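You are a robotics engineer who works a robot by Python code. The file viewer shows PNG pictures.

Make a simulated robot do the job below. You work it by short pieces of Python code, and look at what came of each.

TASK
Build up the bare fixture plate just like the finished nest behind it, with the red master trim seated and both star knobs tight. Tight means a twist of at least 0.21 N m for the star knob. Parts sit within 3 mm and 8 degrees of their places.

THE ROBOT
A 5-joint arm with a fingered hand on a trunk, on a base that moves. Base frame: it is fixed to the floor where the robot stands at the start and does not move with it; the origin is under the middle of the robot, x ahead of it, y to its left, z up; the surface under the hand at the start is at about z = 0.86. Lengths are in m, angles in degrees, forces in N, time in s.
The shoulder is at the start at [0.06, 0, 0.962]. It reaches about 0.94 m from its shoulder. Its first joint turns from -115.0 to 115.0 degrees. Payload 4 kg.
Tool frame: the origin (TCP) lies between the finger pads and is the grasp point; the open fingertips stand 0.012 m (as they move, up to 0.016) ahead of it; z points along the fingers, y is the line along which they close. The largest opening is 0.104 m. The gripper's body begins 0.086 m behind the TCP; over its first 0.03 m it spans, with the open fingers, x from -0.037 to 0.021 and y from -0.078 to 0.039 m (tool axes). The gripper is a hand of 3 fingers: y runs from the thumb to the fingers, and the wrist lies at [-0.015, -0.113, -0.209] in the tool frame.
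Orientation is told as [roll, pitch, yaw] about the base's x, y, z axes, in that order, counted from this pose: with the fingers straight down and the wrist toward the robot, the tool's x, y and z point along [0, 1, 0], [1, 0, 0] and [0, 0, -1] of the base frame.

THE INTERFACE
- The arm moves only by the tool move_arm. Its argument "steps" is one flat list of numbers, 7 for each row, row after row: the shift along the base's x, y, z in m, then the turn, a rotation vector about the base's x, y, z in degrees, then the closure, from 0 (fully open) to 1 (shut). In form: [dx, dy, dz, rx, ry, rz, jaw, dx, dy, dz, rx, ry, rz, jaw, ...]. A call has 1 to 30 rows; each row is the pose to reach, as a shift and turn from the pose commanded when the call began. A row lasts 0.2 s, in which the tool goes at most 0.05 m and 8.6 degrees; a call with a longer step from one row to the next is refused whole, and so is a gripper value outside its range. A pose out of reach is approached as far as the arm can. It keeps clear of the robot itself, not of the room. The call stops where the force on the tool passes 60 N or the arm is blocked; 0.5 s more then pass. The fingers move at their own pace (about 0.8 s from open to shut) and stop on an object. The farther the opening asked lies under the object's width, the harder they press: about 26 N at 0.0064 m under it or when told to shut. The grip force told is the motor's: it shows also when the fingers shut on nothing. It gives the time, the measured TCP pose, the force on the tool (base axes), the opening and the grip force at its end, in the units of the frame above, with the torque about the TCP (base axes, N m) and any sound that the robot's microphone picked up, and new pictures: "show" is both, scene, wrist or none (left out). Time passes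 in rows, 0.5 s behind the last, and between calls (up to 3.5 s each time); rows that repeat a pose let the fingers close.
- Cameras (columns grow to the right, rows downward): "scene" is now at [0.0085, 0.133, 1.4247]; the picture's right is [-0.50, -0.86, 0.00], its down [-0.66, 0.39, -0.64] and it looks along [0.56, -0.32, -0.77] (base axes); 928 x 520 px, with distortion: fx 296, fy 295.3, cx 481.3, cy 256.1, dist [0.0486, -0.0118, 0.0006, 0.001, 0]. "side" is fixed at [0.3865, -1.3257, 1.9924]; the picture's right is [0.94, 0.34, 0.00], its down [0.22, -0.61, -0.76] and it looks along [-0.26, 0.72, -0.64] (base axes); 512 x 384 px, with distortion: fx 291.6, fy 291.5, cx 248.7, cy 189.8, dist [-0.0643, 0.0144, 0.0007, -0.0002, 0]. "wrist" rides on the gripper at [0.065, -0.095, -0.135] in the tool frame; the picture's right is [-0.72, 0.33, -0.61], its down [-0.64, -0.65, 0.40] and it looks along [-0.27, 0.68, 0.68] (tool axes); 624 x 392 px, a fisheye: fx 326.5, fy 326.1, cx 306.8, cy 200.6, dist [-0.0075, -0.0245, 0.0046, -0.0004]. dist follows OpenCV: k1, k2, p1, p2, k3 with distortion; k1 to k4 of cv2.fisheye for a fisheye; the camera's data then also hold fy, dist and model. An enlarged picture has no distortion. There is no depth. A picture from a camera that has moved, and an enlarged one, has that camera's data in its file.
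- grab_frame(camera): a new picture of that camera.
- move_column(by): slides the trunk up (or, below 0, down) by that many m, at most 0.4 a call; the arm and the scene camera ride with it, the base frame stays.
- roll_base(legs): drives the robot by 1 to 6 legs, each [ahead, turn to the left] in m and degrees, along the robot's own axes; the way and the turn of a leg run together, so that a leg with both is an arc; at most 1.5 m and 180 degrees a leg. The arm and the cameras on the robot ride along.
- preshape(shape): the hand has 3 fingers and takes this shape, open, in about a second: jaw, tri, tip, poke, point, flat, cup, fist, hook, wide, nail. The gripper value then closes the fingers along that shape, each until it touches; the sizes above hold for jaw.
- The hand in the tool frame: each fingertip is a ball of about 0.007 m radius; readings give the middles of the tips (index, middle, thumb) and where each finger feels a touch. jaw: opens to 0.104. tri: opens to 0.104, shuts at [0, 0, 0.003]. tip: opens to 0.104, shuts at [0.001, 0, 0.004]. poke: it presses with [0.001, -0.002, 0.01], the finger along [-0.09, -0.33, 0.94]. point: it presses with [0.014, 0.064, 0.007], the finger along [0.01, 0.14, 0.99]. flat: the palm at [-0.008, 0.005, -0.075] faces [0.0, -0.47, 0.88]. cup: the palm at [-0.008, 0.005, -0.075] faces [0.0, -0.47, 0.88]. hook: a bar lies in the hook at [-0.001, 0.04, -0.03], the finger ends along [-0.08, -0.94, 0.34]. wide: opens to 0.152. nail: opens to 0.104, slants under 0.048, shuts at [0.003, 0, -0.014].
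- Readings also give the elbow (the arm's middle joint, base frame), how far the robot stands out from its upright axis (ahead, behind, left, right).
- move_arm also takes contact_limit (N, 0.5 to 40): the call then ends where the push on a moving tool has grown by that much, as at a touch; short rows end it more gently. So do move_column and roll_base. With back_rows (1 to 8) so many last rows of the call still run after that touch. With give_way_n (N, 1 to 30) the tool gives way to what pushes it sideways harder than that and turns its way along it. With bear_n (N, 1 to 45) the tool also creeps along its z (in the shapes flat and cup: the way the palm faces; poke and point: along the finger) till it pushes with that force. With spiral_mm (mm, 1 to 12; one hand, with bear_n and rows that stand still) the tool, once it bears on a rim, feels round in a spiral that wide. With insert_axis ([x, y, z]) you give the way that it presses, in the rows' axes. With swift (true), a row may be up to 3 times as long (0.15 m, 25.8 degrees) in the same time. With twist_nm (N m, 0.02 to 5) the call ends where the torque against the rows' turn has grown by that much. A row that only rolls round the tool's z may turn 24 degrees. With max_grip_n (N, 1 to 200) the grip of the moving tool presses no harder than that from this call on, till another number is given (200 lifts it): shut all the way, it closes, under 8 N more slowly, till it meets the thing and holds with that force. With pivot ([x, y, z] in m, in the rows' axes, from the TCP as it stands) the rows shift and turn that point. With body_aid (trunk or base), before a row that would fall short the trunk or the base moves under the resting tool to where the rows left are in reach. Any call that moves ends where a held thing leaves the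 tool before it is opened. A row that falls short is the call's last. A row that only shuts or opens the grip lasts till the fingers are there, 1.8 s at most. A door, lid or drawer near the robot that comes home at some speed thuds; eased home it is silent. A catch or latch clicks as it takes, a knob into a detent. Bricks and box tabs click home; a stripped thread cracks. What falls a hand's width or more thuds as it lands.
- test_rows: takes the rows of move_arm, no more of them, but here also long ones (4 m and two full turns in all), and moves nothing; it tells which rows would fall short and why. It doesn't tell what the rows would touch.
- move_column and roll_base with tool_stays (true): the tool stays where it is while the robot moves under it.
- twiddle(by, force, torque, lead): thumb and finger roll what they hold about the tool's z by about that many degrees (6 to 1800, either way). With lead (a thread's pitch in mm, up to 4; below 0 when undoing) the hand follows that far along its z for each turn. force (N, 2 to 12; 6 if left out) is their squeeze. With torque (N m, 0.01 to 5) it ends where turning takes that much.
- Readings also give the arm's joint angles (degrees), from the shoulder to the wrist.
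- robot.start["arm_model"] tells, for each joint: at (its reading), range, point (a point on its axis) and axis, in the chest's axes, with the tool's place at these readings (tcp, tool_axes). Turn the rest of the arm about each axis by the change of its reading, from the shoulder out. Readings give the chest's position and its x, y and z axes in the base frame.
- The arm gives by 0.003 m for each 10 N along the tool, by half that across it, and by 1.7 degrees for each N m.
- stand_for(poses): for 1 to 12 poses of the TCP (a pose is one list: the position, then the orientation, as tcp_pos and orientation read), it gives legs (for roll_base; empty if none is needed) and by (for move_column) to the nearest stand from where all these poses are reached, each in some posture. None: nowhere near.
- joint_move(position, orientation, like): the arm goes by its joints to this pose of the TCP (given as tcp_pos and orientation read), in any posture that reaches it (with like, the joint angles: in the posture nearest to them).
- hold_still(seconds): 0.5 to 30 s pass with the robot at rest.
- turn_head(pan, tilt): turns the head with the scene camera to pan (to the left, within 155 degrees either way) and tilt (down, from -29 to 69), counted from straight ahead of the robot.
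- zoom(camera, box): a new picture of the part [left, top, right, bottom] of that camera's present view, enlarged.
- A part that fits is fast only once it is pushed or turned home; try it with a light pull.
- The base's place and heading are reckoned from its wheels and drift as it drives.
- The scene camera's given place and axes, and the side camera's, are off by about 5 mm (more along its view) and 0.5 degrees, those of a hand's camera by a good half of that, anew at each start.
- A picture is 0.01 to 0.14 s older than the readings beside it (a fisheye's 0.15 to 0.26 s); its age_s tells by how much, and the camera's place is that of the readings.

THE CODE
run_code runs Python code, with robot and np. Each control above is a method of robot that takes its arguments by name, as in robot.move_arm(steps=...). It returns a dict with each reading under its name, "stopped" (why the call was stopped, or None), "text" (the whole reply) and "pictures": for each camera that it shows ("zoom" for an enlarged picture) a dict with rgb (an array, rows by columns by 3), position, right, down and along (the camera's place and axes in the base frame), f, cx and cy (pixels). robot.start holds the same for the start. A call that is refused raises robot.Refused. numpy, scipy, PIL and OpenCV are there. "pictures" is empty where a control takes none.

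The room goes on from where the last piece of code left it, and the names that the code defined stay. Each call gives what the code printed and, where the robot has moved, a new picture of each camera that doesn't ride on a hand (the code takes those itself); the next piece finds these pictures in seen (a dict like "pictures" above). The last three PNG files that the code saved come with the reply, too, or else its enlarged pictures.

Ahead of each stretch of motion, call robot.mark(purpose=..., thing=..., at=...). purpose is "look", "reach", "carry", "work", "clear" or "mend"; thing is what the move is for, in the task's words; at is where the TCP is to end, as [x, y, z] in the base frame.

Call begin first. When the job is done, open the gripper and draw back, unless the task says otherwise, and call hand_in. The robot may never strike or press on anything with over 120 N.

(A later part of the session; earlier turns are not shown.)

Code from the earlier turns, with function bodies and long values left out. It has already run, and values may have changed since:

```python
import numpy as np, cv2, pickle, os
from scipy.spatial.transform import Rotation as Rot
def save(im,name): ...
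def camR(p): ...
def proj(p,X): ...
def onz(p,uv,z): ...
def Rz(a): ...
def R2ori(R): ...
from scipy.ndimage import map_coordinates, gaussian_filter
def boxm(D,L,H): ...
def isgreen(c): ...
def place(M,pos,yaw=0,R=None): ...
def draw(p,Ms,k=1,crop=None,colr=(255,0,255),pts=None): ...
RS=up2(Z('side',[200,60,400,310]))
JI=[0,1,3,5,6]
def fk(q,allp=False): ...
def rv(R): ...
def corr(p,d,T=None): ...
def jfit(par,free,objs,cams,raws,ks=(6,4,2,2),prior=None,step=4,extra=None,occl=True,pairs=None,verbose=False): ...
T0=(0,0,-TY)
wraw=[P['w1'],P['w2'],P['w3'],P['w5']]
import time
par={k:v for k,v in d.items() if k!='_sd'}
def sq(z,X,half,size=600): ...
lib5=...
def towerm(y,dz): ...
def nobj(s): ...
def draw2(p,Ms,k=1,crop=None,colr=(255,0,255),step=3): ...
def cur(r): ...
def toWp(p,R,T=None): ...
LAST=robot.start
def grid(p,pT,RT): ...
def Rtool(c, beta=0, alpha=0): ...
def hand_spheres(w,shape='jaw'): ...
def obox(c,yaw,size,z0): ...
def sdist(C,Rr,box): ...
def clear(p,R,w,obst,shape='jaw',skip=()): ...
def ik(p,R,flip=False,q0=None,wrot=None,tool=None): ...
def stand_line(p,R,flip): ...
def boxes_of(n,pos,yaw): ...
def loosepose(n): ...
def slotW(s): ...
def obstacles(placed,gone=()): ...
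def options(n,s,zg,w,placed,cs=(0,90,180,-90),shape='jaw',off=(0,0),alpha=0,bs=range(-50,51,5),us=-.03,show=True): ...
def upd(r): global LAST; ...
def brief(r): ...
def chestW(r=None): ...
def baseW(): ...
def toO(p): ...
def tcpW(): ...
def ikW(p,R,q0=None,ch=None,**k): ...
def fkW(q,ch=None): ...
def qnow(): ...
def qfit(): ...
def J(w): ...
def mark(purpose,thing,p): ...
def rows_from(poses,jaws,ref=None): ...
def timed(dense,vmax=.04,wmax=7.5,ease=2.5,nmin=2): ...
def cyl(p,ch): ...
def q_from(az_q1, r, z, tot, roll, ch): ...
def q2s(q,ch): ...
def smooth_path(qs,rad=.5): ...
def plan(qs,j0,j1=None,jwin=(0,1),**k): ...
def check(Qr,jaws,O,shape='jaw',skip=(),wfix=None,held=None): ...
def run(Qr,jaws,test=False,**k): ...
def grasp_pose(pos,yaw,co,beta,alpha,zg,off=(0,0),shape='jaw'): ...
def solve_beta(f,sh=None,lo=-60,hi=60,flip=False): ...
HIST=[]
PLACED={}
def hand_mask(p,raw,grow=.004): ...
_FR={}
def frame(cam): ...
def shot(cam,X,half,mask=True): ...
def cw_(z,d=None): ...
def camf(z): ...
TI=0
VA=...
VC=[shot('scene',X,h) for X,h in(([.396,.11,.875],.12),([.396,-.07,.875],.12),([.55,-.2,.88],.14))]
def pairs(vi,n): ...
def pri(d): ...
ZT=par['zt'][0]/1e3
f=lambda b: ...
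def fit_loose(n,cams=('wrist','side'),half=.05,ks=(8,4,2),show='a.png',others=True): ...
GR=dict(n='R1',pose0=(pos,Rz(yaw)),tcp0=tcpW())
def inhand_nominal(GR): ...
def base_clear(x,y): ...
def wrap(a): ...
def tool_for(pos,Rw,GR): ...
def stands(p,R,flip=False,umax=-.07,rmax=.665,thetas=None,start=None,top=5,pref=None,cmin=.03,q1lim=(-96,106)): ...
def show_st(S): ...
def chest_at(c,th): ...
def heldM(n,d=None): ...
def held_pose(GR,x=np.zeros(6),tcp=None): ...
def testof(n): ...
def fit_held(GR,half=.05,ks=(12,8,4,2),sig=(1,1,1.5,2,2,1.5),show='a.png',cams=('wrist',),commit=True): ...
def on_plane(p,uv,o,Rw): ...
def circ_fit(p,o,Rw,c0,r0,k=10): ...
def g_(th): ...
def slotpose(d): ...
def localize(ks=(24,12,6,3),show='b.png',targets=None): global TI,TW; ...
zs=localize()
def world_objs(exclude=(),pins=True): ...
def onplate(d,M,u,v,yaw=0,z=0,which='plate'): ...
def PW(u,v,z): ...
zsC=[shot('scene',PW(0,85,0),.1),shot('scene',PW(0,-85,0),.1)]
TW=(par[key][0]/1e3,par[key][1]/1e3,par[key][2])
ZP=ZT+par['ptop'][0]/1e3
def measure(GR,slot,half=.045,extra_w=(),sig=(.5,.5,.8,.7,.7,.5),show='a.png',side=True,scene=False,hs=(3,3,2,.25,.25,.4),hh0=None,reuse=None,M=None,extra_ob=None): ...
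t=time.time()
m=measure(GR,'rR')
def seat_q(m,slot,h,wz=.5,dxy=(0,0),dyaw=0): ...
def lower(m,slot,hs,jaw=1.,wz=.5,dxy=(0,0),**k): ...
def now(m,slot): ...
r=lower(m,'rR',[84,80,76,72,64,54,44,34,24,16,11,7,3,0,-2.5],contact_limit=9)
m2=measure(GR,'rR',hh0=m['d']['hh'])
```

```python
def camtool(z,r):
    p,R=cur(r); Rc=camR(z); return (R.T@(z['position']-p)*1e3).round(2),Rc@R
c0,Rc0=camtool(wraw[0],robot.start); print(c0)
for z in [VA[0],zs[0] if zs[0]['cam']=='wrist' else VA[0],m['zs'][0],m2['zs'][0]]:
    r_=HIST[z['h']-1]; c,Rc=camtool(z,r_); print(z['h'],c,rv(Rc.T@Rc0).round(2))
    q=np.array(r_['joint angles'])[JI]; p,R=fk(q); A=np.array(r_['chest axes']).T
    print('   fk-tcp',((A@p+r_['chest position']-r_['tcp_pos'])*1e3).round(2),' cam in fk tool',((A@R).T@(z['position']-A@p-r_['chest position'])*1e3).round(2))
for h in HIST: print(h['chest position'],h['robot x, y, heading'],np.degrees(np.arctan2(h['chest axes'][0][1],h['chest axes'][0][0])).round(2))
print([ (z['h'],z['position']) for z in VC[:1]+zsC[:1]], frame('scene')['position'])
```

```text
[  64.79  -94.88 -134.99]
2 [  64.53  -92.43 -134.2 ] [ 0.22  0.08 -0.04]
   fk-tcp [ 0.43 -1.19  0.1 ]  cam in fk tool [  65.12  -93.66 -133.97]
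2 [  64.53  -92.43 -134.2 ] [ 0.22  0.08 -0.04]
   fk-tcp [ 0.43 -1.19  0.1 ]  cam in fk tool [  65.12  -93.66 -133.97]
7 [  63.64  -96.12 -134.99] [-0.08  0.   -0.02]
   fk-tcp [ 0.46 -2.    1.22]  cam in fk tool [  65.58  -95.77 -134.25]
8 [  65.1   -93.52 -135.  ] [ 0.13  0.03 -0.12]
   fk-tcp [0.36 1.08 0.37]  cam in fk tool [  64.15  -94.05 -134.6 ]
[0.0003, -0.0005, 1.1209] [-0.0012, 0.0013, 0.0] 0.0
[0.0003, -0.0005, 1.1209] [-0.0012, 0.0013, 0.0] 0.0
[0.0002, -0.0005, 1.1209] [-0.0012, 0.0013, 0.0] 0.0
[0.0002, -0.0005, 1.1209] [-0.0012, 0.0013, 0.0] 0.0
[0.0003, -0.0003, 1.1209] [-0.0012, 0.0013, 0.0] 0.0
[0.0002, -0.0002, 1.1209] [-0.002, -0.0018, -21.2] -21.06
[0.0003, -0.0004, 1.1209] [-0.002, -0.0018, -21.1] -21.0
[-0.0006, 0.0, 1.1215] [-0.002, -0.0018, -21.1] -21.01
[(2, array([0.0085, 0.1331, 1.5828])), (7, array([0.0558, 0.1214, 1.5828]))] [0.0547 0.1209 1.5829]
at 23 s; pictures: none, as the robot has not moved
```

```python
MOUNT_T=np.array([.065,-.095,-.135]); _MS=[Rc0]+[camtool(z,HIST[z['h']-1])[1] for z in(VA[0],m['zs'][0],m2['zs'][0])]
_TC={}
def tcpO():
    k=len(HIST)
    if k not in _TC:
        z=frame('wrist'); _MS.append(camtool(z,LAST)[1]); Mr=Rot.from_matrix(np.array(_MS[:24])).mean().as_matrix()
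        R=camR(z).T@Mr; _TC[k]=(np.array(z['position'])-R@MOUNT_T,R)
    return _TC[k]
def tcpW(): return toWp(*tcpO())
def chestW(r=None):
    r=LAST if r is None else r
    A=np.array(r['chest axes']); return toWp(np.array(r['chest position']),Rz(np.degrees(np.arctan2(A[0][1],A[0][0]))))
def brief(r):
    p,R=tcpW()
    print('t %.1f'%r['time_s'],'W',(p*1e3).round(1),'ori',R2ori(R).round(1),'F(W)',(Rz(TW[2])@r['wrist_force']).round(1),'M',r['ft_torque'],'w',r['gripper_width'],'g',r['grasp_force'],'q',np.array(r['joint angles'])[JI],'chest z',r['chest position'][2],'stopped',r['stopped'])
    base=('time_s','tcp_pos','orientation','wrist_force','ft_torque','gripper_width','grasp_force','shape','joint angles','elbow','trunk travel','robot x, y','stands out','chest','head pan','joints allow')
    ex=[l for l in r['text'].split('\n') if not l.startswith(base)]
    if ex: print('   ',' | '.join(ex))
def line(p1,R1,n,ref=None):
    p0,R0w=tcpW() if ref is None else ref; w=Rot.from_matrix(R1@R0w.T).as_rotvec()
    return [ikW(p0+(p1-p0)*t,Rot.from_rotvec(w*t).as_matrix()@R0w,q0=qnow())[0] for t in (np.arange(n)+1)/n]
PLACED['R1']='rR'; GONE=set()
pos,yaw=loosepose('Y2')
f=lambda b:grasp_pose(pos,yaw,-90,b,0,.0105,shape='tip')
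b=solve_beta(f); pg,Rg=f(b); print(b,pg,ikW(pg,Rg)[0],clear(pg,Rg,.028,obstacles(PLACED,('Y2',)),'tip'))
p,R=tcpW()
mark('clear','tall clamp riser',p+[.03,-.01,.12])
q0=qfit(); ql=ikW(p+[0.002,0,.06],R)[0]; qh=ikW(pg+[-.12,.02,.16],Rg)[0]
Qr,js=plan([ql,qh],J(.06)); Qr=np.vstack([q0,Qr]); js=np.r_[J(.06),js]
check(Qr,js,obstacles(PLACED))
r=run(Qr,js)
r=upd(robot.preshape(shape='tip')); brief(r)
pT,RT=tcpW()
h1=sq(cw_(shot('side',pT+RT@[0,-.01,-.05],.1)),pT+RT@[0,-.01,-.05],.1,700); h2=sq(cw_(shot('scene',pT+RT@[0,-.01,-.05],.1)),pT+RT@[0,-.01,-.05],.1,700)
save(np.hstack([h1['rgb'],h2['rgb']]),'a.png')
```

```text
-25.75749668427604 [ 0.7356 -0.1978  0.8743] [-17.6499  52.5504  86.2076  -2.7563  38.7208] [(np.float64(3.3), 'table'), (np.float64(11.2), 'wall'), (np.float64(12.6), 'nest'), (np.float64(15.5), 'G5')]
rows 12 min clearance (np.float64(7.8), 'R1', 1)  q end [-16.3  19.2 113.5   3.3  37.7]
t 28.1 W [ 613.3 -178.3 1030.5] ori [ 25.1  -0.3 -46.9] F(W) [ 0.6 -0.   0.3] M [-0.03, 0.03, 0.02] w 0.0613 g 0.0 q [-16.2  19.  114.2   2.8  37.7] chest z 1.1202 stopped None
    fingertips: [[0.0049, 0.0377, 0.0036], [-0.0105, 0.037, 0.004], [0.0, -0.0377, 0.0028]]
t 29.0 W [ 613.  -178.4 1030.3] ori [ 25.1  -0.4 -46.9] F(W) [-0.4 -0.3  0.4] M [-0.02, -0.03, 0.0] w 0.0951 g 0.1 q [-16.1  19.  114.4   2.6  37.6] chest z 1.1202 stopped None
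    fingertips: [[-0.0004, 0.0574, 0.0026], [-0.0088, -0.0031, -0.042], [0.0009, -0.0589, 0.0016]]
at 29 s; pictures: scene, side, a.png
```

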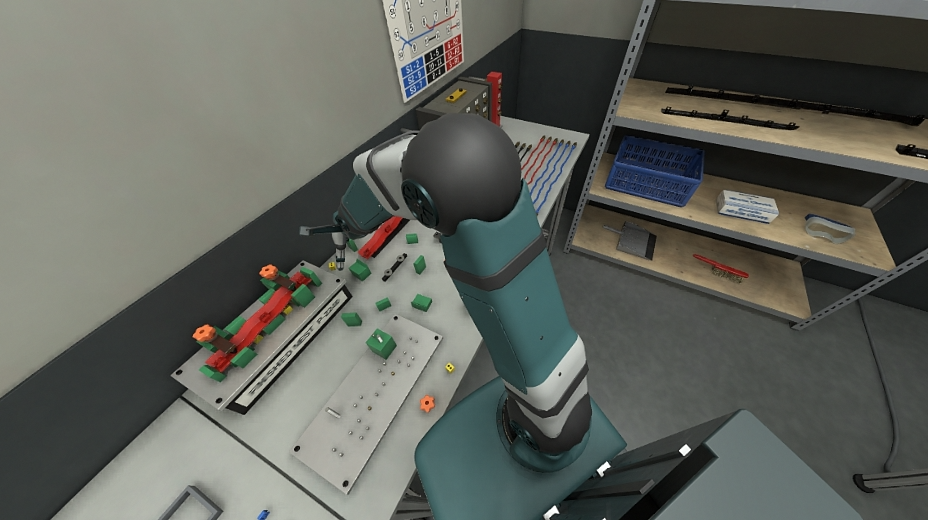

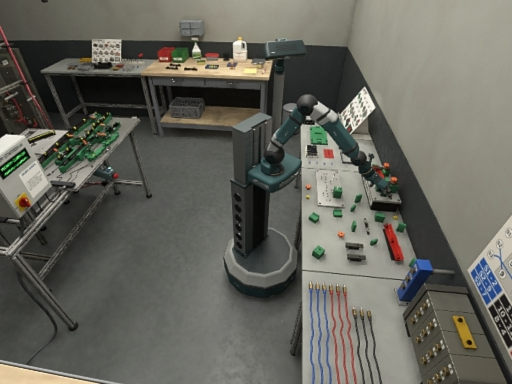

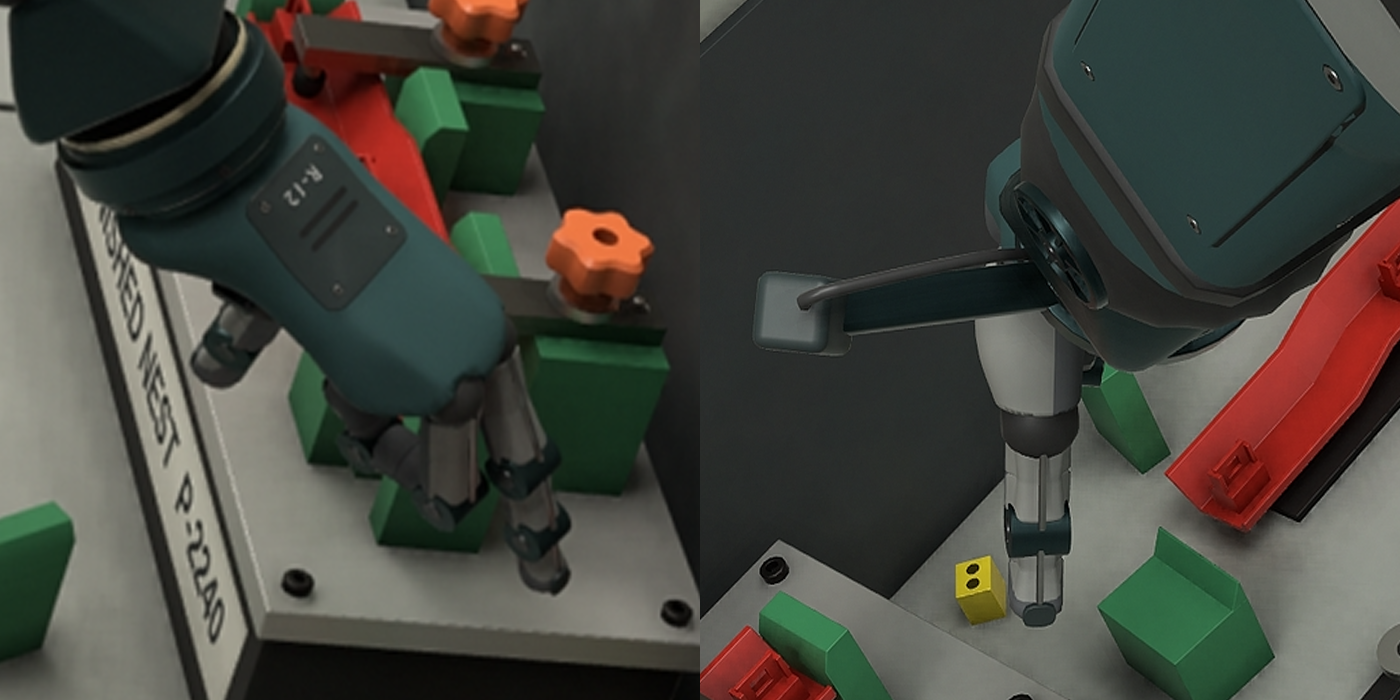

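```python
mark('reach','far yellow sensor',pg)
qh=ikW(pg+[-.004,-.002,.032],Rg)[0]; qa=ikW(pg+[-.02,-.012,.085],Rg)[0]
Qr,js=plan([qa,qh],0,J(.03),jwin=(0,.55),vmax=.03); check(Qr,js,obstacles(PLACED),'tip')
r=run(Qr,js)
print('err',((tcpW()[0]-fkW(qh)[0])*1e3).round(2),rv(tcpW()[1]@Rg.T).round(2))
res,zs=fit_loose('Y2',half=.03,ks=(24,12,6,3))
pT,RT=tcpW(); X=pT+RT@[0.02,-.03,-.07]
save(np.hstack([sq(cw_(shot(c,X,.12)),X,.12,700)['rgb'] for c in('side','scene')]),'b.png')
```

```text
rows 9 min clearance (np.float64(14.9), 'wall', 8)  q end [-17.4  48.1  88.3  -0.4  38.5]
t 31.8 W [ 731.8 -199.8  907.7] ori [ 25.9  -0.1 -46.5] F(W) [-0.6  0.2 -1.1] M [0.02, -0.01, 0.02] w 0.03 g 0.0 q [-17.4  47.9  88.2  -0.3  38.8] chest z 1.1202 stopped None
    fingertips: [[0.0007, 0.021, 0.0035], [-0.0088, -0.0045, -0.0468], [0.0005, -0.0235, 0.0029]]
err [ 0.03 -0.05  1.33] [-0.01 -0.17 -0.27]
wrist [ 736.47 -193.14   43.98] delta [-0.6   3.33  0.18] [0.01 0.01 0.1 ] {(0, 'Y2'): (65, 0.19)}
side [ 752.34 -177.3    47.63] delta [15.27 19.17  3.83] [7.83 6.24 5.17] {(0, 'Y2'): (4, 0.33)}
at 32 s; pictures: scene, side, a.png, b.png
```

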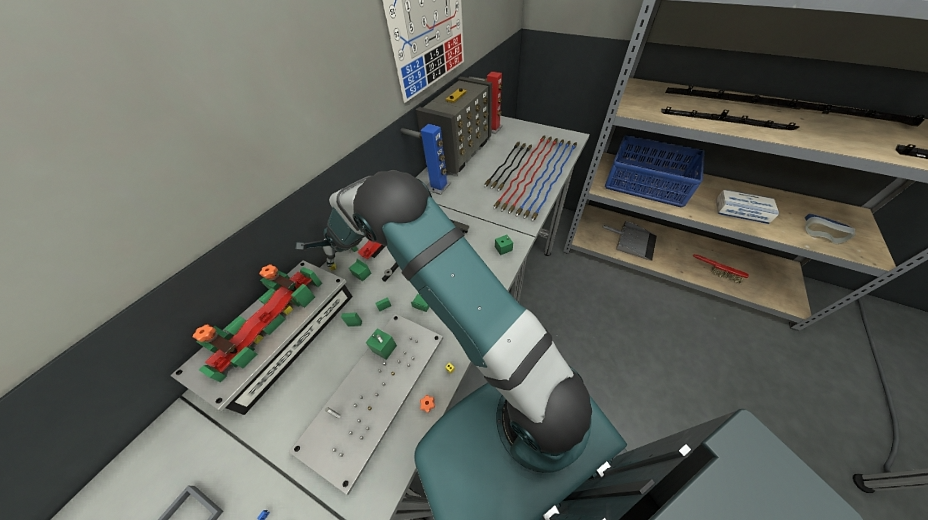

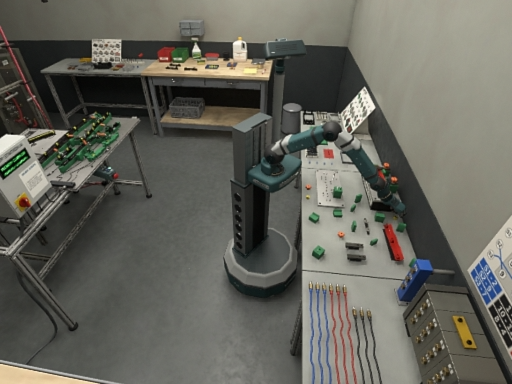

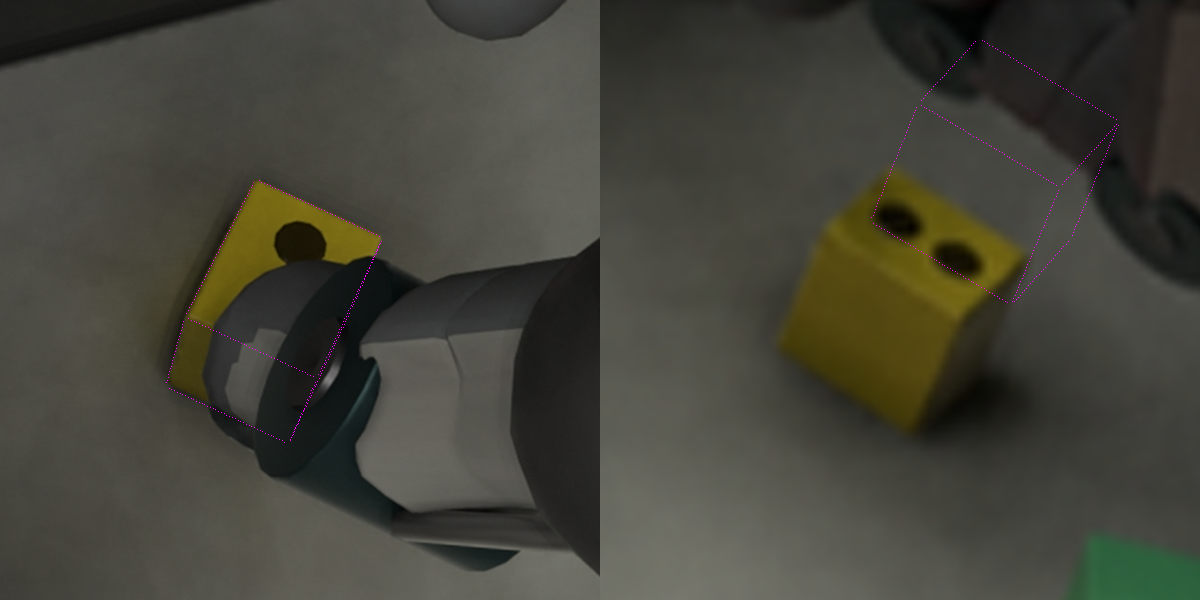

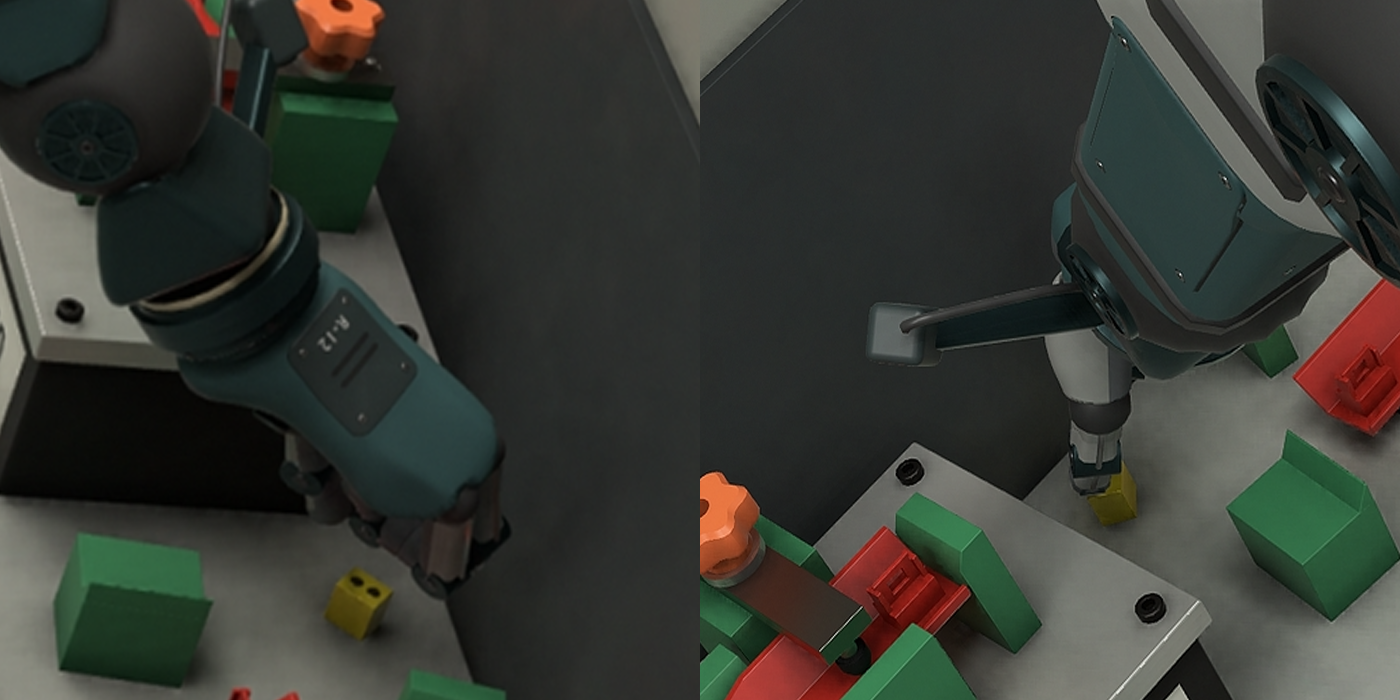

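```python
def grab(n,pose,f,w0,w1,grip,shape='jaw',O=None,vmax=.015,flip=False,lo=-60,hi=60,beta=None,limit=None):
    global GR
    b=solve_beta(f,flip=flip,lo=lo,hi=hi) if beta is None else beta; pg,Rg=f(b)
    qg,e,rr=ikW(pg,Rg,q0=qnow()); print('beta %.1f'%b,'q',qg.round(1),rr.round(2))
    Qr,js=plan([qg],J(w0),J(w1),vmax=vmax,ease=1.5)
    Qr=np.vstack([Qr,qg,qg]); js=np.r_[js,1,1]
    k={} if limit is None else dict(contact_limit=limit)
    r=run(Qr,js,max_grip_n=grip,**k)
    print('err',((tcpW()[0]-pg)*1e3).round(2),rv(tcpW()[1]@Rg.T).round(2))
    GR=dict(n=n,pose0=(pose[0],Rz(pose[1])),tcp0=tcpW()); GR['t'],GR['R']=inhand_nominal(GR); GONE.add(n); return r
pos=np.r_[res['wrist'][:2]/1e3,ZT]; yaw=res['wrist'][2]
f=lambda b:grasp_pose(pos,yaw,-90,b,0,.0105,shape='tip')
r=grab('Y2',(pos,yaw),f,.03,.028,10,'tip')
x=fit_held(GR,half=.025,ks=(16,8,4,2),sig=(1,1,1,3,3,3),commit=False)
```

```text
beta -25.8 q [-17.9  52.   87.   -3.1  38.8] [-0.  0. -0.]
t 34.6 W [ 735.7 -193.5  872.6] ori [ 25.9  -0.1 -46.1] F(W) [-0.8 -0.1 -0.8] M [-0.01, -0.01, 0.02] w 0.015 g 10.2 q [-18.   52.2  86.9  -3.3  38.9] chest z 1.1202 stopped None
    fingertips: [[0.0009, 0.0116, 0.0045], [-0.009, -0.003, -0.0529], [0.001, -0.0143, 0.0015]] | touch: [[0.0013, 0.0082, 0.0037], -, [0.0012, -0.0085, 0.003]]
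err [ 0.68  1.05 -1.69] [-0.   -0.15 -0.11]
in-hand change [-0.89 -0.04 -0.35  0.21  0.74 -0.63] [0.11 0.16 0.21 0.67 0.71 0.45] {(0, 'Y2'): (16, 0.18)}
at 35 s; pictures: scene, side, a.png
```

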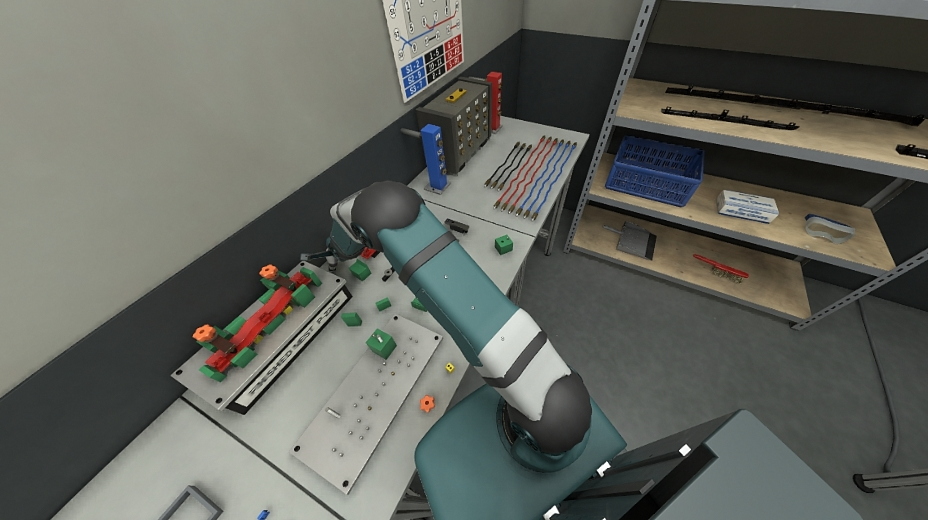

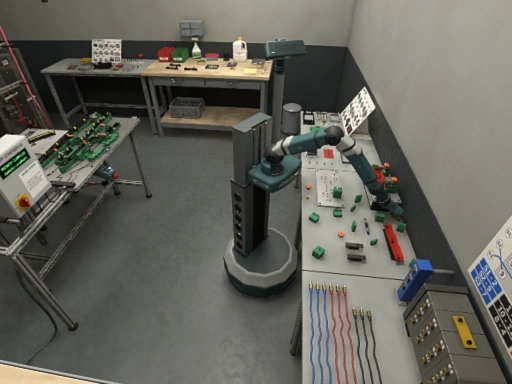

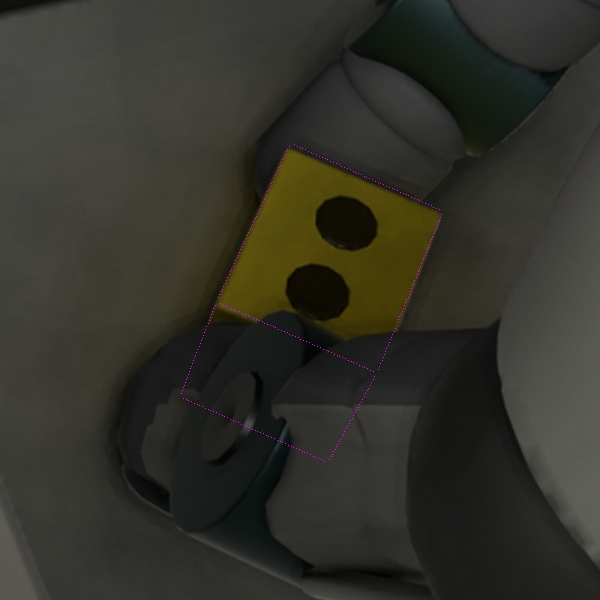

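```python
def hand_mask(p,raw,grow=.003):
    h,w=raw['rgb'].shape[:2]; m=np.full((h,w),9.,np.float32); pT,RT=tcpW()
    ft=np.array(LAST['fingertips']); wd=ft[0][1]-ft[2][1]-.015
    C,Rr=hand_spheres(max(wd,0),'jaw' if LAST['shape']=='jaw' else 'tip'); C=C@RT.T+pT
    if raw['cam']=='wrist': C,Rr=C[:-10],Rr[:-10]
    else:
        c,Rc=chestW(); _,_,J5=fk(qnow(),True); J5=J5@Rc.T+c
        for a,b in((J5[0],J5[1]),(J5[1],J5[2]),(J5[2],J5[3])):
            t=np.linspace(0,1,12)[:,None]; C=np.vstack([C,a*(1-t)+b*t]); Rr=np.r_[Rr,np.full(12,.047)]
    an=np.linspace(0,2*np.pi,16,endpoint=False); Ds=np.linalg.norm(C-p['position'],axis=1)
    for i in np.argsort(-Ds):
        c,r,D=C[i],Rr[i]+grow,Ds[i]; d=(c-p['position'])/D
        if D<=r*1.05: continue
        e1=np.cross(d,[.3,.5,.8]); e1/=np.linalg.norm(e1); e2=np.cross(d,e1); t=r/np.sqrt(D*D-r*r)
        X=p['position']+.1*(d+t*(np.cos(an)[:,None]*e1+np.sin(an)[:,None]*e2))
        if ((X-p['position'])@p['along']).min()<.005: continue
        cv2.fillPoly(m,[np.clip(proj(p,X),-2e4,2e4).astype(np.int32)],float(D))
    raw['mdepth']=m
    return m>8
lib5=lib5.replace("ok&=p['mask'][ui[:,1],ui[:,0]]","ok&=(np.linalg.norm(X-c,axis=1)<p['mdepth'][ui[:,1],ui[:,0]]) if 'mdepth' in p else p['mask'][ui[:,1],ui[:,0]]"); exec(lib5)
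def upd(r):
    global LAST
    LAST=r; HIST.append({k:v for k,v in r.items() if k not in('pictures',)}); time.sleep(1.5); return r
_FR.clear(); a_=tcpW()[0]; _TC.clear(); print('settled by',((tcpW()[0]-a_)*1e3).round(2))
GR['tcp0']=tcpW(); GR['t'],GR['R']=inhand_nominal(GR)
x=fit_held(GR,half=.025,ks=(12,6,3,2),sig=(1,1,1,3,3,3),commit=False)
print('left table far corner',onz(corr(RS,par['cd'],T0),[(509,163),(630,168)],.861))
ps,ys=slotW('yR'); pt,Rt=tool_for(ps,Rz(ys),GR)
print(clear(pt,Rt,.022,obstacles(PLACED,('Y2',)),'tip'))
S=stands(pt,Rt,umax=-.06); show_st(S)
S=stands(pt,Rt,umax=-.1); show_st(S)
S=stands(pt,Rt,umax=-.02,rmax=.68,cmin=-.1); show_st(S)
```

```text
settled by [ 0.02  0.02 -0.  ]
in-hand change [-0.88 -0.48 -0.37  0.34  0.09 -1.22] [0.08 0.14 0.19 0.69 0.24 0.31] {(0, 'Y2'): (89, 0.18)}
left table far corner [[0.2451 1.106  0.861 ]
 [0.6002 1.1121 0.861 ]]
[(np.float64(-1.1), 'pin_sM'), (np.float64(-1.0), 'pin_sR'), (np.float64(1.6), 'plate'), (np.float64(8.5), 'pin_yR')]
c [-0.022  0.684] th -88 r 0.598 az -60.8 | turn -54.2 drive -0.685 turn 0.1 | clear -0.042 cost 123
c [-0.024  0.688] th -88 r 0.602 az -60.8 | turn -54.0 drive -0.688 turn -0.1 | clear -0.041 cost 123
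c [-0.026  0.691] th -88 r 0.606 az -60.8 | turn -53.9 drive -0.692 turn -0.2 | clear -0.041 cost 123
c [-0.021  0.681] th -87 r 0.594 az -60.8 | turn -54.3 drive -0.681 turn 1.1 | clear -0.042 cost 123
c [-0.023  0.684] th -87 r 0.598 az -60.8 | turn -54.1 drive -0.685 turn 1.0 | clear -0.041 cost 124
at 35 s; pictures: a.png
```

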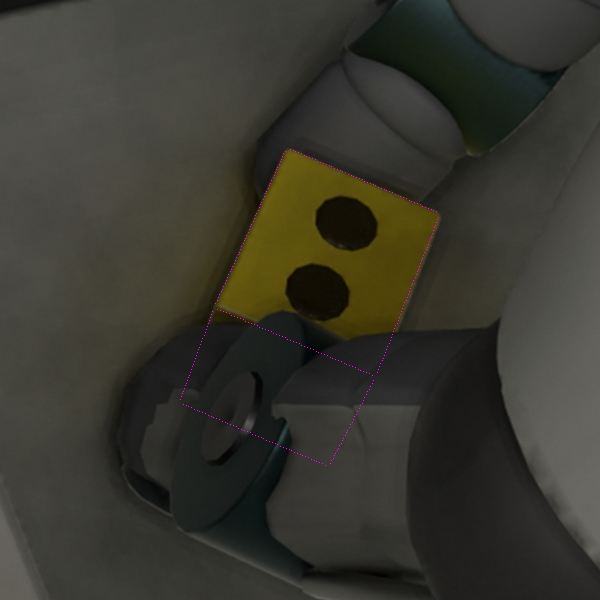

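```python
b0=baseW(); X=np.array([b0[0],b0[1],.15])
z=shot('side',X,.45,mask=False); s_=sq(cw_(z),X,.45,900)
im=np.ascontiguousarray(s_['rgb'].copy())
an=np.radians(np.arange(0,360,3))
for rad,zz,c in((.286,.0,(255,0,0)),(.326,.0,(255,255,0)),(.286,.2,(255,0,255)),(.326,.2,(0,255,255))):
    for u in proj(s_,np.c_[b0[0]+rad*np.cos(an),b0[1]+rad*np.sin(an),0*an+zz]): cv2.circle(im,(int(u[0]),int(u[1])),1,c,-1)
for a_ in(0,90,180,270):
    u=proj(s_,[b0[0]+.326*np.cos(np.radians(a_+b0[2])),b0[1]+.326*np.sin(np.radians(a_+b0[2])),.2])[0]; cv2.putText(im,str(a_),(int(u[0]),int(u[1])),0,.6,(255,255,255),1)
save(im,'a.png')
z=shot('scene',[.27,-.62,.3],.45,mask=False); s2_=sq(cw_(z),[.27,-.62,.3],.45,900)
save(draw2(s2_,[place(boxm(.04,.04,.8),[.27,v,0]) for v in(-.56,-.64,-1.31)],step=6),'b.png')
```

```text
at 35 s; pictures: a.png, b.png
```

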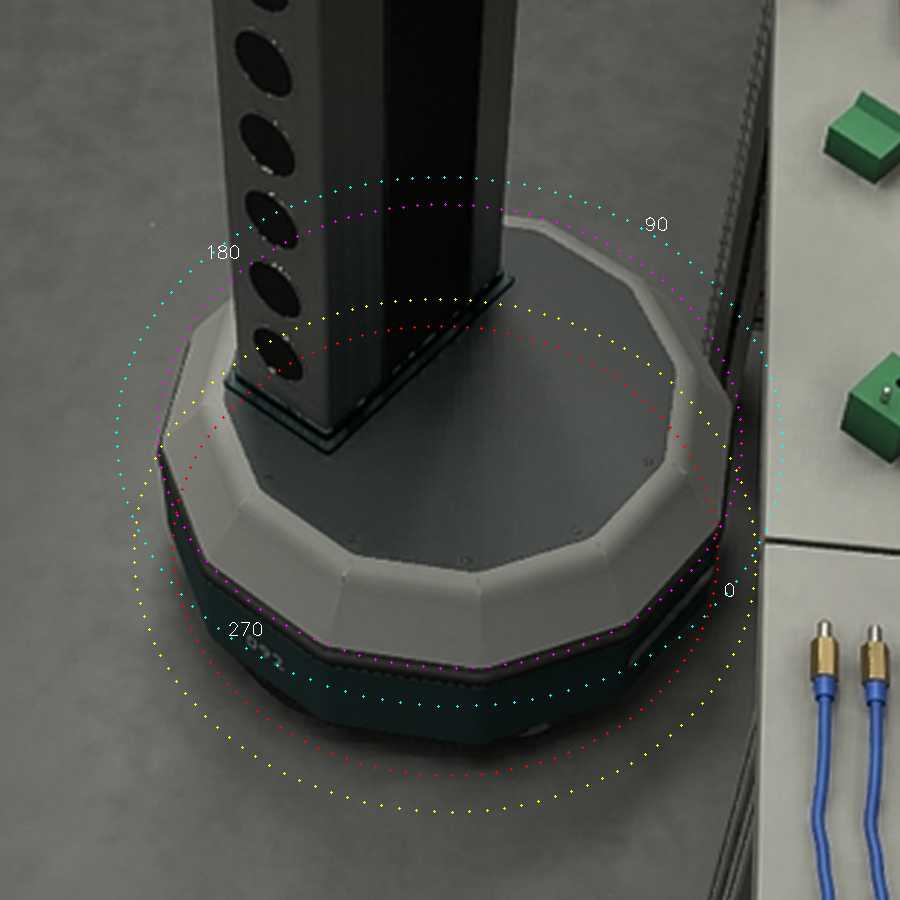

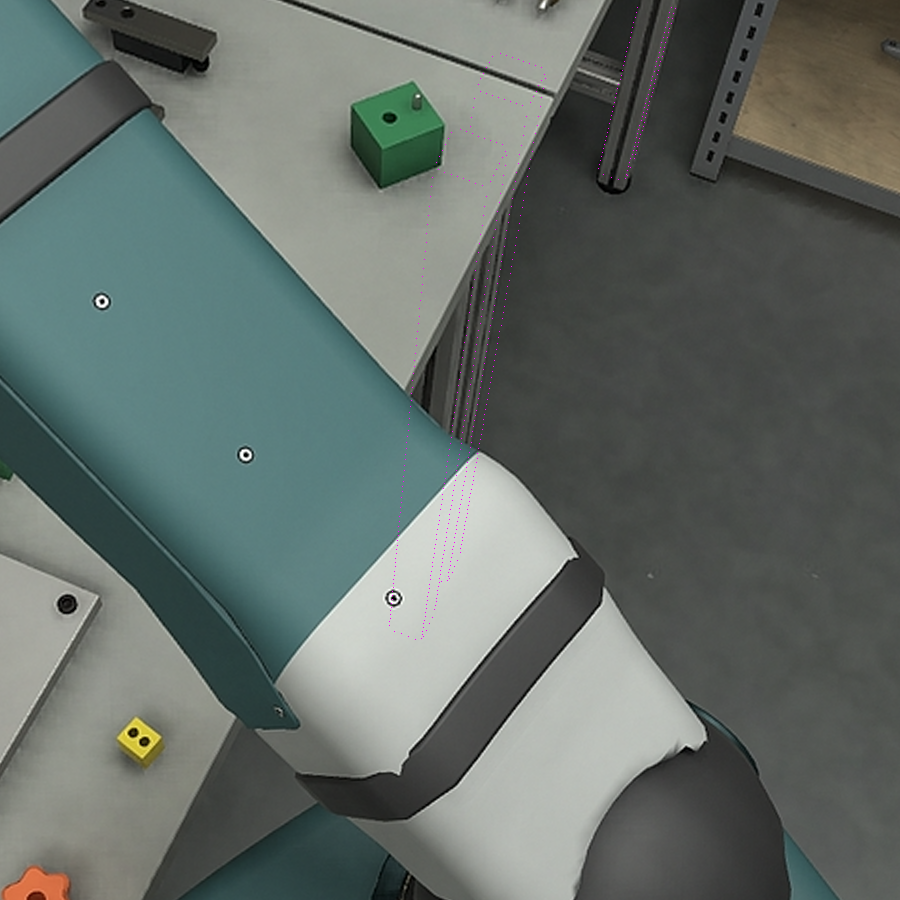

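```python
lib10=r'''
from scipy.optimize import minimize
LB=np.array([[.25,.29,.162,.286],[.25,.29,-.662,-.538],[.25,.29,-1.335,-1.29],[.25,.29,1.03,1.3],[-1.2,.2,-1.9,-1.37]])
def d2legs(P):
    dx=np.maximum(np.maximum(LB[None,:,0]-P[:,None,0],P[:,None,0]-LB[None,:,1]),0); dy=np.maximum(np.maximum(LB[None,:,2]-P[:,None,1],P[:,None,1]-LB[None,:,3]),0)
    return np.hypot(dx,dy).min(1)
def bclear(B):
    n=np.c_[-np.sin(np.radians(B[:,2])),np.cos(np.radians(B[:,2]))]
    return np.minimum(d2legs(B[:,:2])-.286-.012,np.minimum(d2legs(B[:,:2]+.24*n),d2legs(B[:,:2]-.24*n))-.086)
def roll_sim(b0,legs,n=14):
    out=[]; b=np.array(b0,float)
    for s,th in legs:
        t=(np.arange(n)+1)/n; a=np.radians(th)*t; ch=s*t*np.sinc(a/2/np.pi); m=np.radians(b[2])+a/2
        B=np.c_[b[0]+ch*np.cos(m),b[1]+ch*np.sin(m),b[2]+th*t]; out.append(B); b=B[-1]
    return np.vstack(out)
def shoulder(b): return b[:2]+.06*np.array([np.cos(np.radians(b[2])),np.sin(np.radians(b[2]))])
def base_plan(W,h,rng=(.27,.665),start=None,nlegs=(1,2,3),pref=None,margin=.025,q1lim=(-92,104),umax=0.0,tries=24,tol=0.,seed=0,top=3,thlim=(-110,110)):
    b0=baseW() if start is None else np.array(start,float); az=np.degrees(np.arctan2(h[1],h[0])); rs=np.random.RandomState(seed); best=[]
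    c0=bclear(b0[None])[0]
    def ends(x):
        B=roll_sim(b0,x.reshape(-1,2)*[1,100]); b=B[-1]; d=W[:2]-shoulder(b); return B,b,d@h,h[0]*d[1]-h[1]*d[0]
    def cost(x):
        L=x.reshape(-1,2); B,b,r,lat=ends(x)
        return np.sqrt((L[:,0]*1.3)**2+L[:,1]**2*.8+1e-4).sum()+.3*np.sqrt(L[:,1]**2+1e-4).sum()+(pref(b,r)/100 if pref else 0)
    def ine(x):
        B,b,r,lat=ends(x); dist=np.linalg.norm(B[:,:2]-b0[:2],axis=1)
        return np.r_[(bclear(B)-np.minimum(margin,c0-.002+dist*.2))*10,(r-rng[0])*10,(rng[1]-r)*10,(b[2]-az-q1lim[0])/50,(q1lim[1]-b[2]+az)/50,(112-abs(B[:,2]))/50,(max(umax,b0[0]+.003)-B[:,0])*10,(B[:,0]+.4)*10,(tol+1e-4-lat)*10,(tol+1e-4+lat)*10,(b[2]-thlim[0])/50,(thlim[1]-b[2])/50]
    for n in nlegs:
        for t in range(tries):
            r=rs.uniform(max(rng[0],rng[1]-.25),rng[1]); th=np.clip(az+rs.uniform(-60,60),-90,90); c=W[:2]-r*h; dv=c[1]-b0[1]; hd=rs.choice([-90,90])
            if n==1: x0=[[dv*np.sign(hd),(th-b0[2])/100]]
            elif n==2: x0=[[rs.uniform(-.2,.1),(hd-b0[2])/100],[dv*np.sign(hd),rs.uniform(0,1)*(th-hd)/100]] if t%2 else [[dv*np.sign(hd),rs.uniform(-.5,.5)],[rs.uniform(-.1,.1),(th-b0[2])/100]]
            else: x0=[[rs.uniform(-.2,.05),(hd-b0[2])/100],[dv*np.sign(hd),0],[rs.uniform(-.05,.2),(th-hd)/100]]+[[0,0]]*(n-3)
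            try: so=minimize(cost,np.ravel(x0),method='SLSQP',constraints=[dict(type='ineq',fun=ine)],bounds=[(-1.45,1.45),(-1.7,1.7)]*n,options=dict(maxiter=60,ftol=1e-4))
            except Exception: continue
            if ine(so.x).min()>-2e-3: best.append((so.fun+.12*n,so.x))
    best.sort(key=lambda o:o[0]); out=[]
    for c,x in best:
        B,b,r,lat=ends(x); L=x.reshape(-1,2)*[1,100]
        if any(len(o['legs'])==len(L) and abs(o['b'][2]-b[2])<15 and abs(o['legs'][:,1]-L[:,1]).max()<25 for o in out): continue
        out.append(dict(legs=L,b=b,r=r,cost=c,B=B)); print(len(out)-1,'cost %.2f'%c,'legs',L.round(3).tolist(),'end',b.round(3),'r %.3f q1 %.0f clear %.3f'%(r,b[2]-az,bclear(B).min()))
        if len(out)>=top: break
    return out
def sweep_check(q,B,O,w,shape='jaw',held=None):
    worst=(1e9,'')
    for b in B:
        ch=chest_at(b[:2],b[2]); p,R=fkW(q,ch); c=clear(p,R,w,O,shape)[0]
        if c[0]<worst[0]: worst=c
        if held is not None:
            c=min((round(sdist(held@R.T+p,0,bb)*1e3,1),'held-'+n) for n,bs in O.items() for bb in bs)
            if c[0]<worst[0]: worst=c
    ps=np.array([fkW(q,chest_at(b[:2],b[2]))[0] for b in B]); print('sweep clearance',worst,'tcp u %.2f..%.2f v %.2f..%.2f z %.3f'%(ps[:,0].min(),ps[:,0].max(),ps[:,1].min(),ps[:,1].max(),ps[0,2])); return worst
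'''
open('lib10.py','w').write(lib10); exec(lib10)
_ob=obstacles
def obstacles(placed,gone=()):
    O=_ob(placed,gone)
    O['leftstuff']=[obox([.5,.68],0,(.5,.8,.05),ZT),obox([.68,.85],0,(.22,.5,.3),ZT)]; O['shelf']=[obox([-.45,-1.62],0,(1.3,.5,2),0)]
    return O
print(bclear(baseW()[None]))
W,h=stand_line(pt,Rt,False)
t=time.time(); S=base_plan(W,h,rng=(.3,.66),pref=lambda b,r:.3*abs(b[2]+70)); print(time.time()-t)
```

```text
[-0.0011]
0 cost 1.84 legs [[-0.283, -63.894], [-0.493, -0.886]] end [ -0.039   0.733 -98.647] r 0.655 q1 -38 clear 0.007
1 cost 1.94 legs [[-0.202, -50.061], [-0.197, -15.975], [-0.362, -0.137]] end [  -0.03     0.721 -100.039] r 0.641 q1 -39 clear 0.004
2 cost 1.94 legs [[-0.073, -22.282], [-0.262, -43.874], [-0.422, -0.394]] end [  -0.028    0.717 -100.417] r 0.637 q1 -40 clear 0.001
3.7670981884002686
at 35 s; pictures: none, as the robot has not moved
```

```python
def held_pts(GR):
    V=heldM(GR['n'])[0]
    if len(V)>40: V=V[::len(V)//40+1]
    return V@GR['R'].T+GR['t']
def travel_q(qf,r=.47,z=1.03,q1=None):
    ch=chestW(); s=q2s(qf,ch); return q_from(s[0] if q1 is None else q1,r,z,s[3],s[4],ch)
mark('carry','far yellow sensor',pt)
qf=ikW(pt,Rt,ch=chest_at(S[0]['b'][:2],S[0]['b'][2]))[0]; qt=travel_q(qf,r=.50,z=1.02)
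p,R=tcpW(); q1_=ikW(p+[-.004,-.003,.04],R)[0]; q2_=ikW(p+[-.06,-.025,.11],R)[0]; q3_=ikW(p+[-.17,-.0,.15],R)[0]
Qr,js=plan([q1_,q2_,q3_,qt],1.); O=obstacles(PLACED,GONE)
check(Qr,js,O,'tip',wfix=.016,held=held_pts(GR)); sweep_check(qt,S[0]['B'],O,.016,'tip')
r=run(Qr,js)
x=fit_held(GR,half=.025,ks=(12,6,3,2),sig=(1,1,1,3,3,3))
```

```text
rows 15 min clearance (np.float64(11.5), 'table', 0)  q end [-37.9   9.2 130.8  -4.2  38.8]
sweep clearance (np.float64(66.7), 'studR') tcp u 0.16..0.53 v -0.23..0.25 z 1.020
t 38.6 W [ 545.2   35.2 1020. ] ori [ 25.6  -0.1 -25.7] F(W) [-0.4  0.5 -0.2] M [0.01, -0.01, -0.03] w 0.015 g 10.5 q [-37.9   9.2 130.8  -4.   38.5] chest z 1.1202 stopped None
    fingertips: [[0.0009, 0.0116, 0.0045], [-0.0079, -0.0029, -0.057], [0.001, -0.0143, 0.0015]] | touch: [[0.0007, 0.0079, 0.0045], -, [0.0015, -0.0086, 0.0024]]
in-hand change [-0.73 -0.26 -0.32  1.1   0.34 -1.02] [0.08 0.14 0.19 0.27 0.23 0.14] {(0, 'Y2'): (85, 0.13)}
at 39 s; pictures: scene, side, a.png
```

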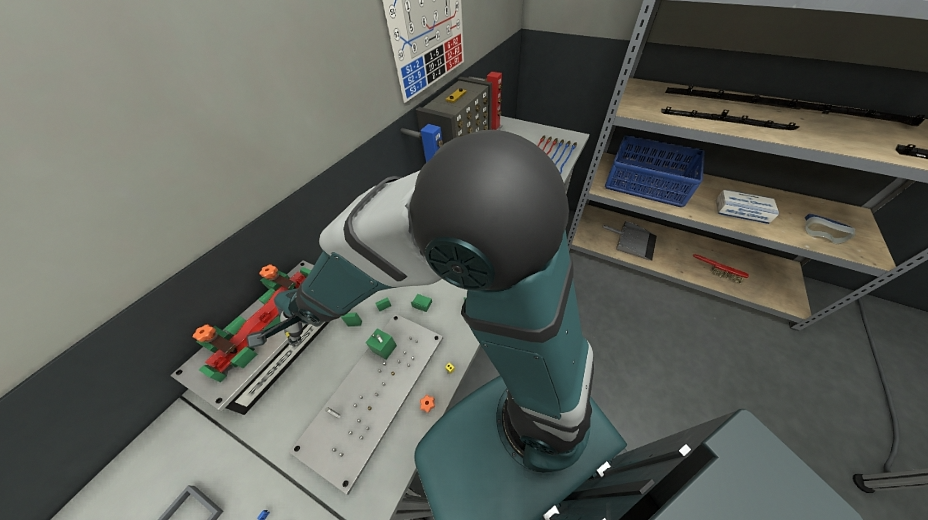

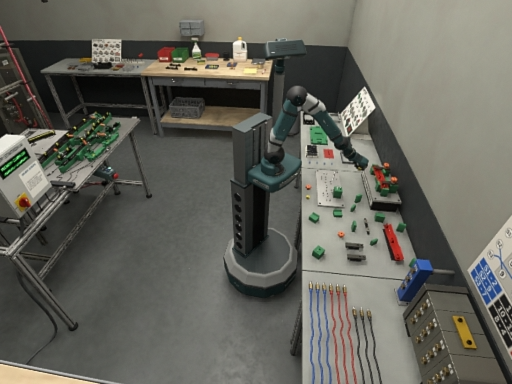

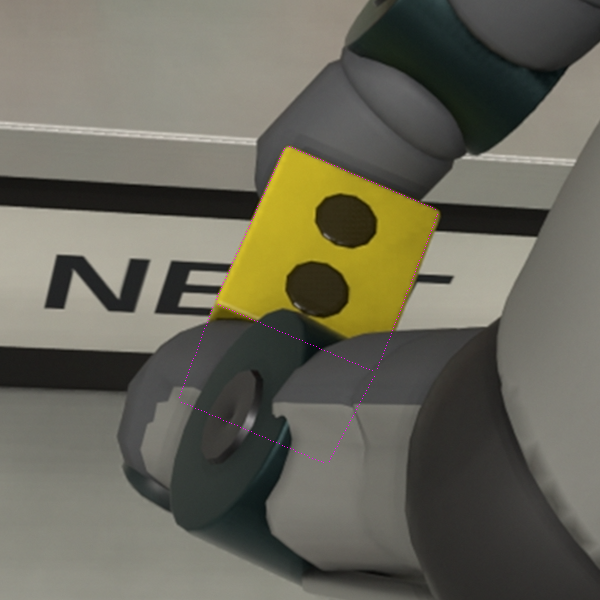

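```python
def coarse_loc(verbose=True):
    """grid search of the base error on the green/dark/red masks of the full scene picture"""
    z=frame('scene'); im=z['rgb'].astype(np.float32); g=isgreen(im)&(im[...,1]>45)&(im[...,1]>1.2*im[...,2]); dt=cv2.distanceTransform((~g).astype(np.uint8),cv2.DIST_L2,3)-cv2.distanceTransform(g.astype(np.uint8),cv2.DIST_L2,3)
    ob=world_objs(pins=False); pts=[]
    for n,(fn,ts) in ob.items():
        if ts is isgreen: V=fn(par)[0]; top=V[V[:,2]>V[:,2].max()-.0095]; pts.append(top.mean(0)-[0,0,.003])
    pts=np.array(pts); p0=corr(z,par['cs'],TW); zz={**z,'cam':'scene'}; mk_=hand_mask(p0,zz); u=proj(p0,pts); h,w=mk_.shape
    ok=(u[:,0]>10)&(u[:,0]<w-10)&(u[:,1]>10)&(u[:,1]<h-10)&((pts-p0['position'])@p0['along']>.1); ui=np.clip(u.astype(int),0,[w-1,h-1]); ok&=mk_[ui[:,1],ui[:,0]]; pts=pts[ok]
    if len(pts)<3: print('coarse: too few',len(pts)); return None
    b=baseW(); best=(1e9,None)
    for da in np.arange(-4,4.1,.5):
        for dx in np.arange(-.05,.051,.005):
            P_=np.array([[*(Rz(-da)[:2,:2]@(q[:2]-b[:2]-[dx,dy])+b[:2]),q[2]] for dy in np.arange(-.05,.051,.005) for q in pts]); u=proj(p0,P_)
            c=np.minimum(map_coordinates(dt,[u[:,1],u[:,0]],order=1,mode='nearest'),4).reshape(-1,len(pts)).mean(1)+.02*abs(da)+3*abs(dx)+3*abs(np.arange(-.05,.051,.005))
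            i=c.argmin()
            if c[i]<best[0]: best=(c[i],(dx,-.05+.005*i,da))
    if verbose: print('coarse',len(pts),round(best[0],2),np.round(best[1],3))
    return best[1]
def apply_base_err(e):
    global TW
    b=baseW(); R=Rz(e[2])[:2,:2]; t=R@(np.array(TW[:2])-b[:2])+b[:2]+e[:2]; TW=(t[0],t[1],TW[2]+e[2])
def localize(ks=(14,7,4,2),show='b.png',targets=None,coarse=True):
    global TW,TI
    b00=baseW()
    if coarse:
        e=coarse_loc()
        if e is not None: apply_base_err(np.array(e))
    TI+=1; key='T%d'%TI; par[key]=np.array([TW[0]*1e3,TW[1]*1e3,TW[2]])
    tg=targets or [([.396,.1,.875],.14),([.40,-.16,.875],.14),([.58,-.3,.88],.18),([.68,.03,.96],.16)]
    zs=[z for z in (shot('scene',X,h) for X,h in tg) if z is not None and z['mask'].mean()>.15]
    ob=world_objs(pins=False); ob={k:((lambda m:lambda d:m)(v[0](par)),v[1]) for k,v in ob.items()}; T00=par[key].copy(); bo=np.array(LAST['chest position'][:2])
    def bb(T): return np.r_[Rz(T[2])[:2,:2]@bo*1e3+T[:2],T[2]]
    d,info=jfit(par,[key],ob,[camf(z) for z in zs],zs,ks=ks,step=8,prior=lambda d:(bb(d[key])-bb(T00))/[20,20,2])
    par[key]=d[key]; TW=(d[key][0]/1e3,d[key][1]/1e3,d[key][2])
    n=sum(v[0] for v in info.values()); print('base',baseW().round(3),'odometry error',((baseW()-b00)*[1e3,1e3,1]).round(2),'n',n,'med',round(sum(v[0]*v[1] for v in info.values())/max(n,1),2))
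    Ms=[o[0](d) for o in ob.values()]; zs2=sorted(range(len(zs)),key=lambda i:-sum(v[0] for k,v in info.items() if k[0]==i))[:2]
    if show: save(np.hstack([cv2.resize(draw(cw_(zs[i]),Ms),(800,447),interpolation=cv2.INTER_AREA) for i in zs2]),show)
    return zs
def drive(s):
    r=upd(robot.roll_base(legs=[[round(float(a),4),round(float(b),2)] for a,b in s['legs']])); print('t',r['time_s'],'stopped',r['stopped'],'planned',s['b'].round(3),'odo',baseW().round(3))
    ex=[l for l in r['text'].split('\n') if not l.startswith(('time_s','tcp_pos','orientation','wrist_force','ft_torque','gripper_width','grasp_force','shape','joint angles','elbow','trunk travel','robot x, y','stands out','chest','head pan','joints allow','fingertips'))]
    if ex: print('   ',ex)
    return r
pt,Rt=tool_for(ps,Rz(ys),GR); W,h=stand_line(pt,Rt,False)
S=base_plan(W,h,rng=(.3,.65),pref=lambda b,r:.3*abs(b[2]+70),nlegs=(2,),top=1)
sweep_check(qfit(),S[0]['B'],obstacles(PLACED,GONE),.016,'tip')
r=drive(S[0]); zs=localize()
print(ikW(pt,Rt,tool=GR['t']))
```

```text
0 cost 1.90 legs [[-0.314, -67.962], [-0.48, -1.08]] end [  -0.007    0.742 -102.909] r 0.650 q1 -40 clear 0.007
sweep clearance (np.float64(63.9), 'studR') tcp u 0.13..0.53 v -0.22..0.25 z 1.020
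t 44.3 stopped None planned [  -0.007    0.742 -102.909] odo [   0.013    0.733 -104.636]
    ['touch: [[0.0014, 0.0083, 0.0033], -, [0.0017, -0.0087, 0.0017]]']
coarse 10 -6.41 [0.01 0.   0.  ]
base [   0.007    0.74  -104.035] odometry error [-6.58  7.26  0.6 ] n 2636 med 0.35
(array([-40.5475,  65.4644,  57.4536,  12.6099,  37.4886]), np.float64(2.625356943990992e-07), array([-0.1732,  0.3473, -0.3636]))
at 44 s; pictures: scene, side, b.png
```

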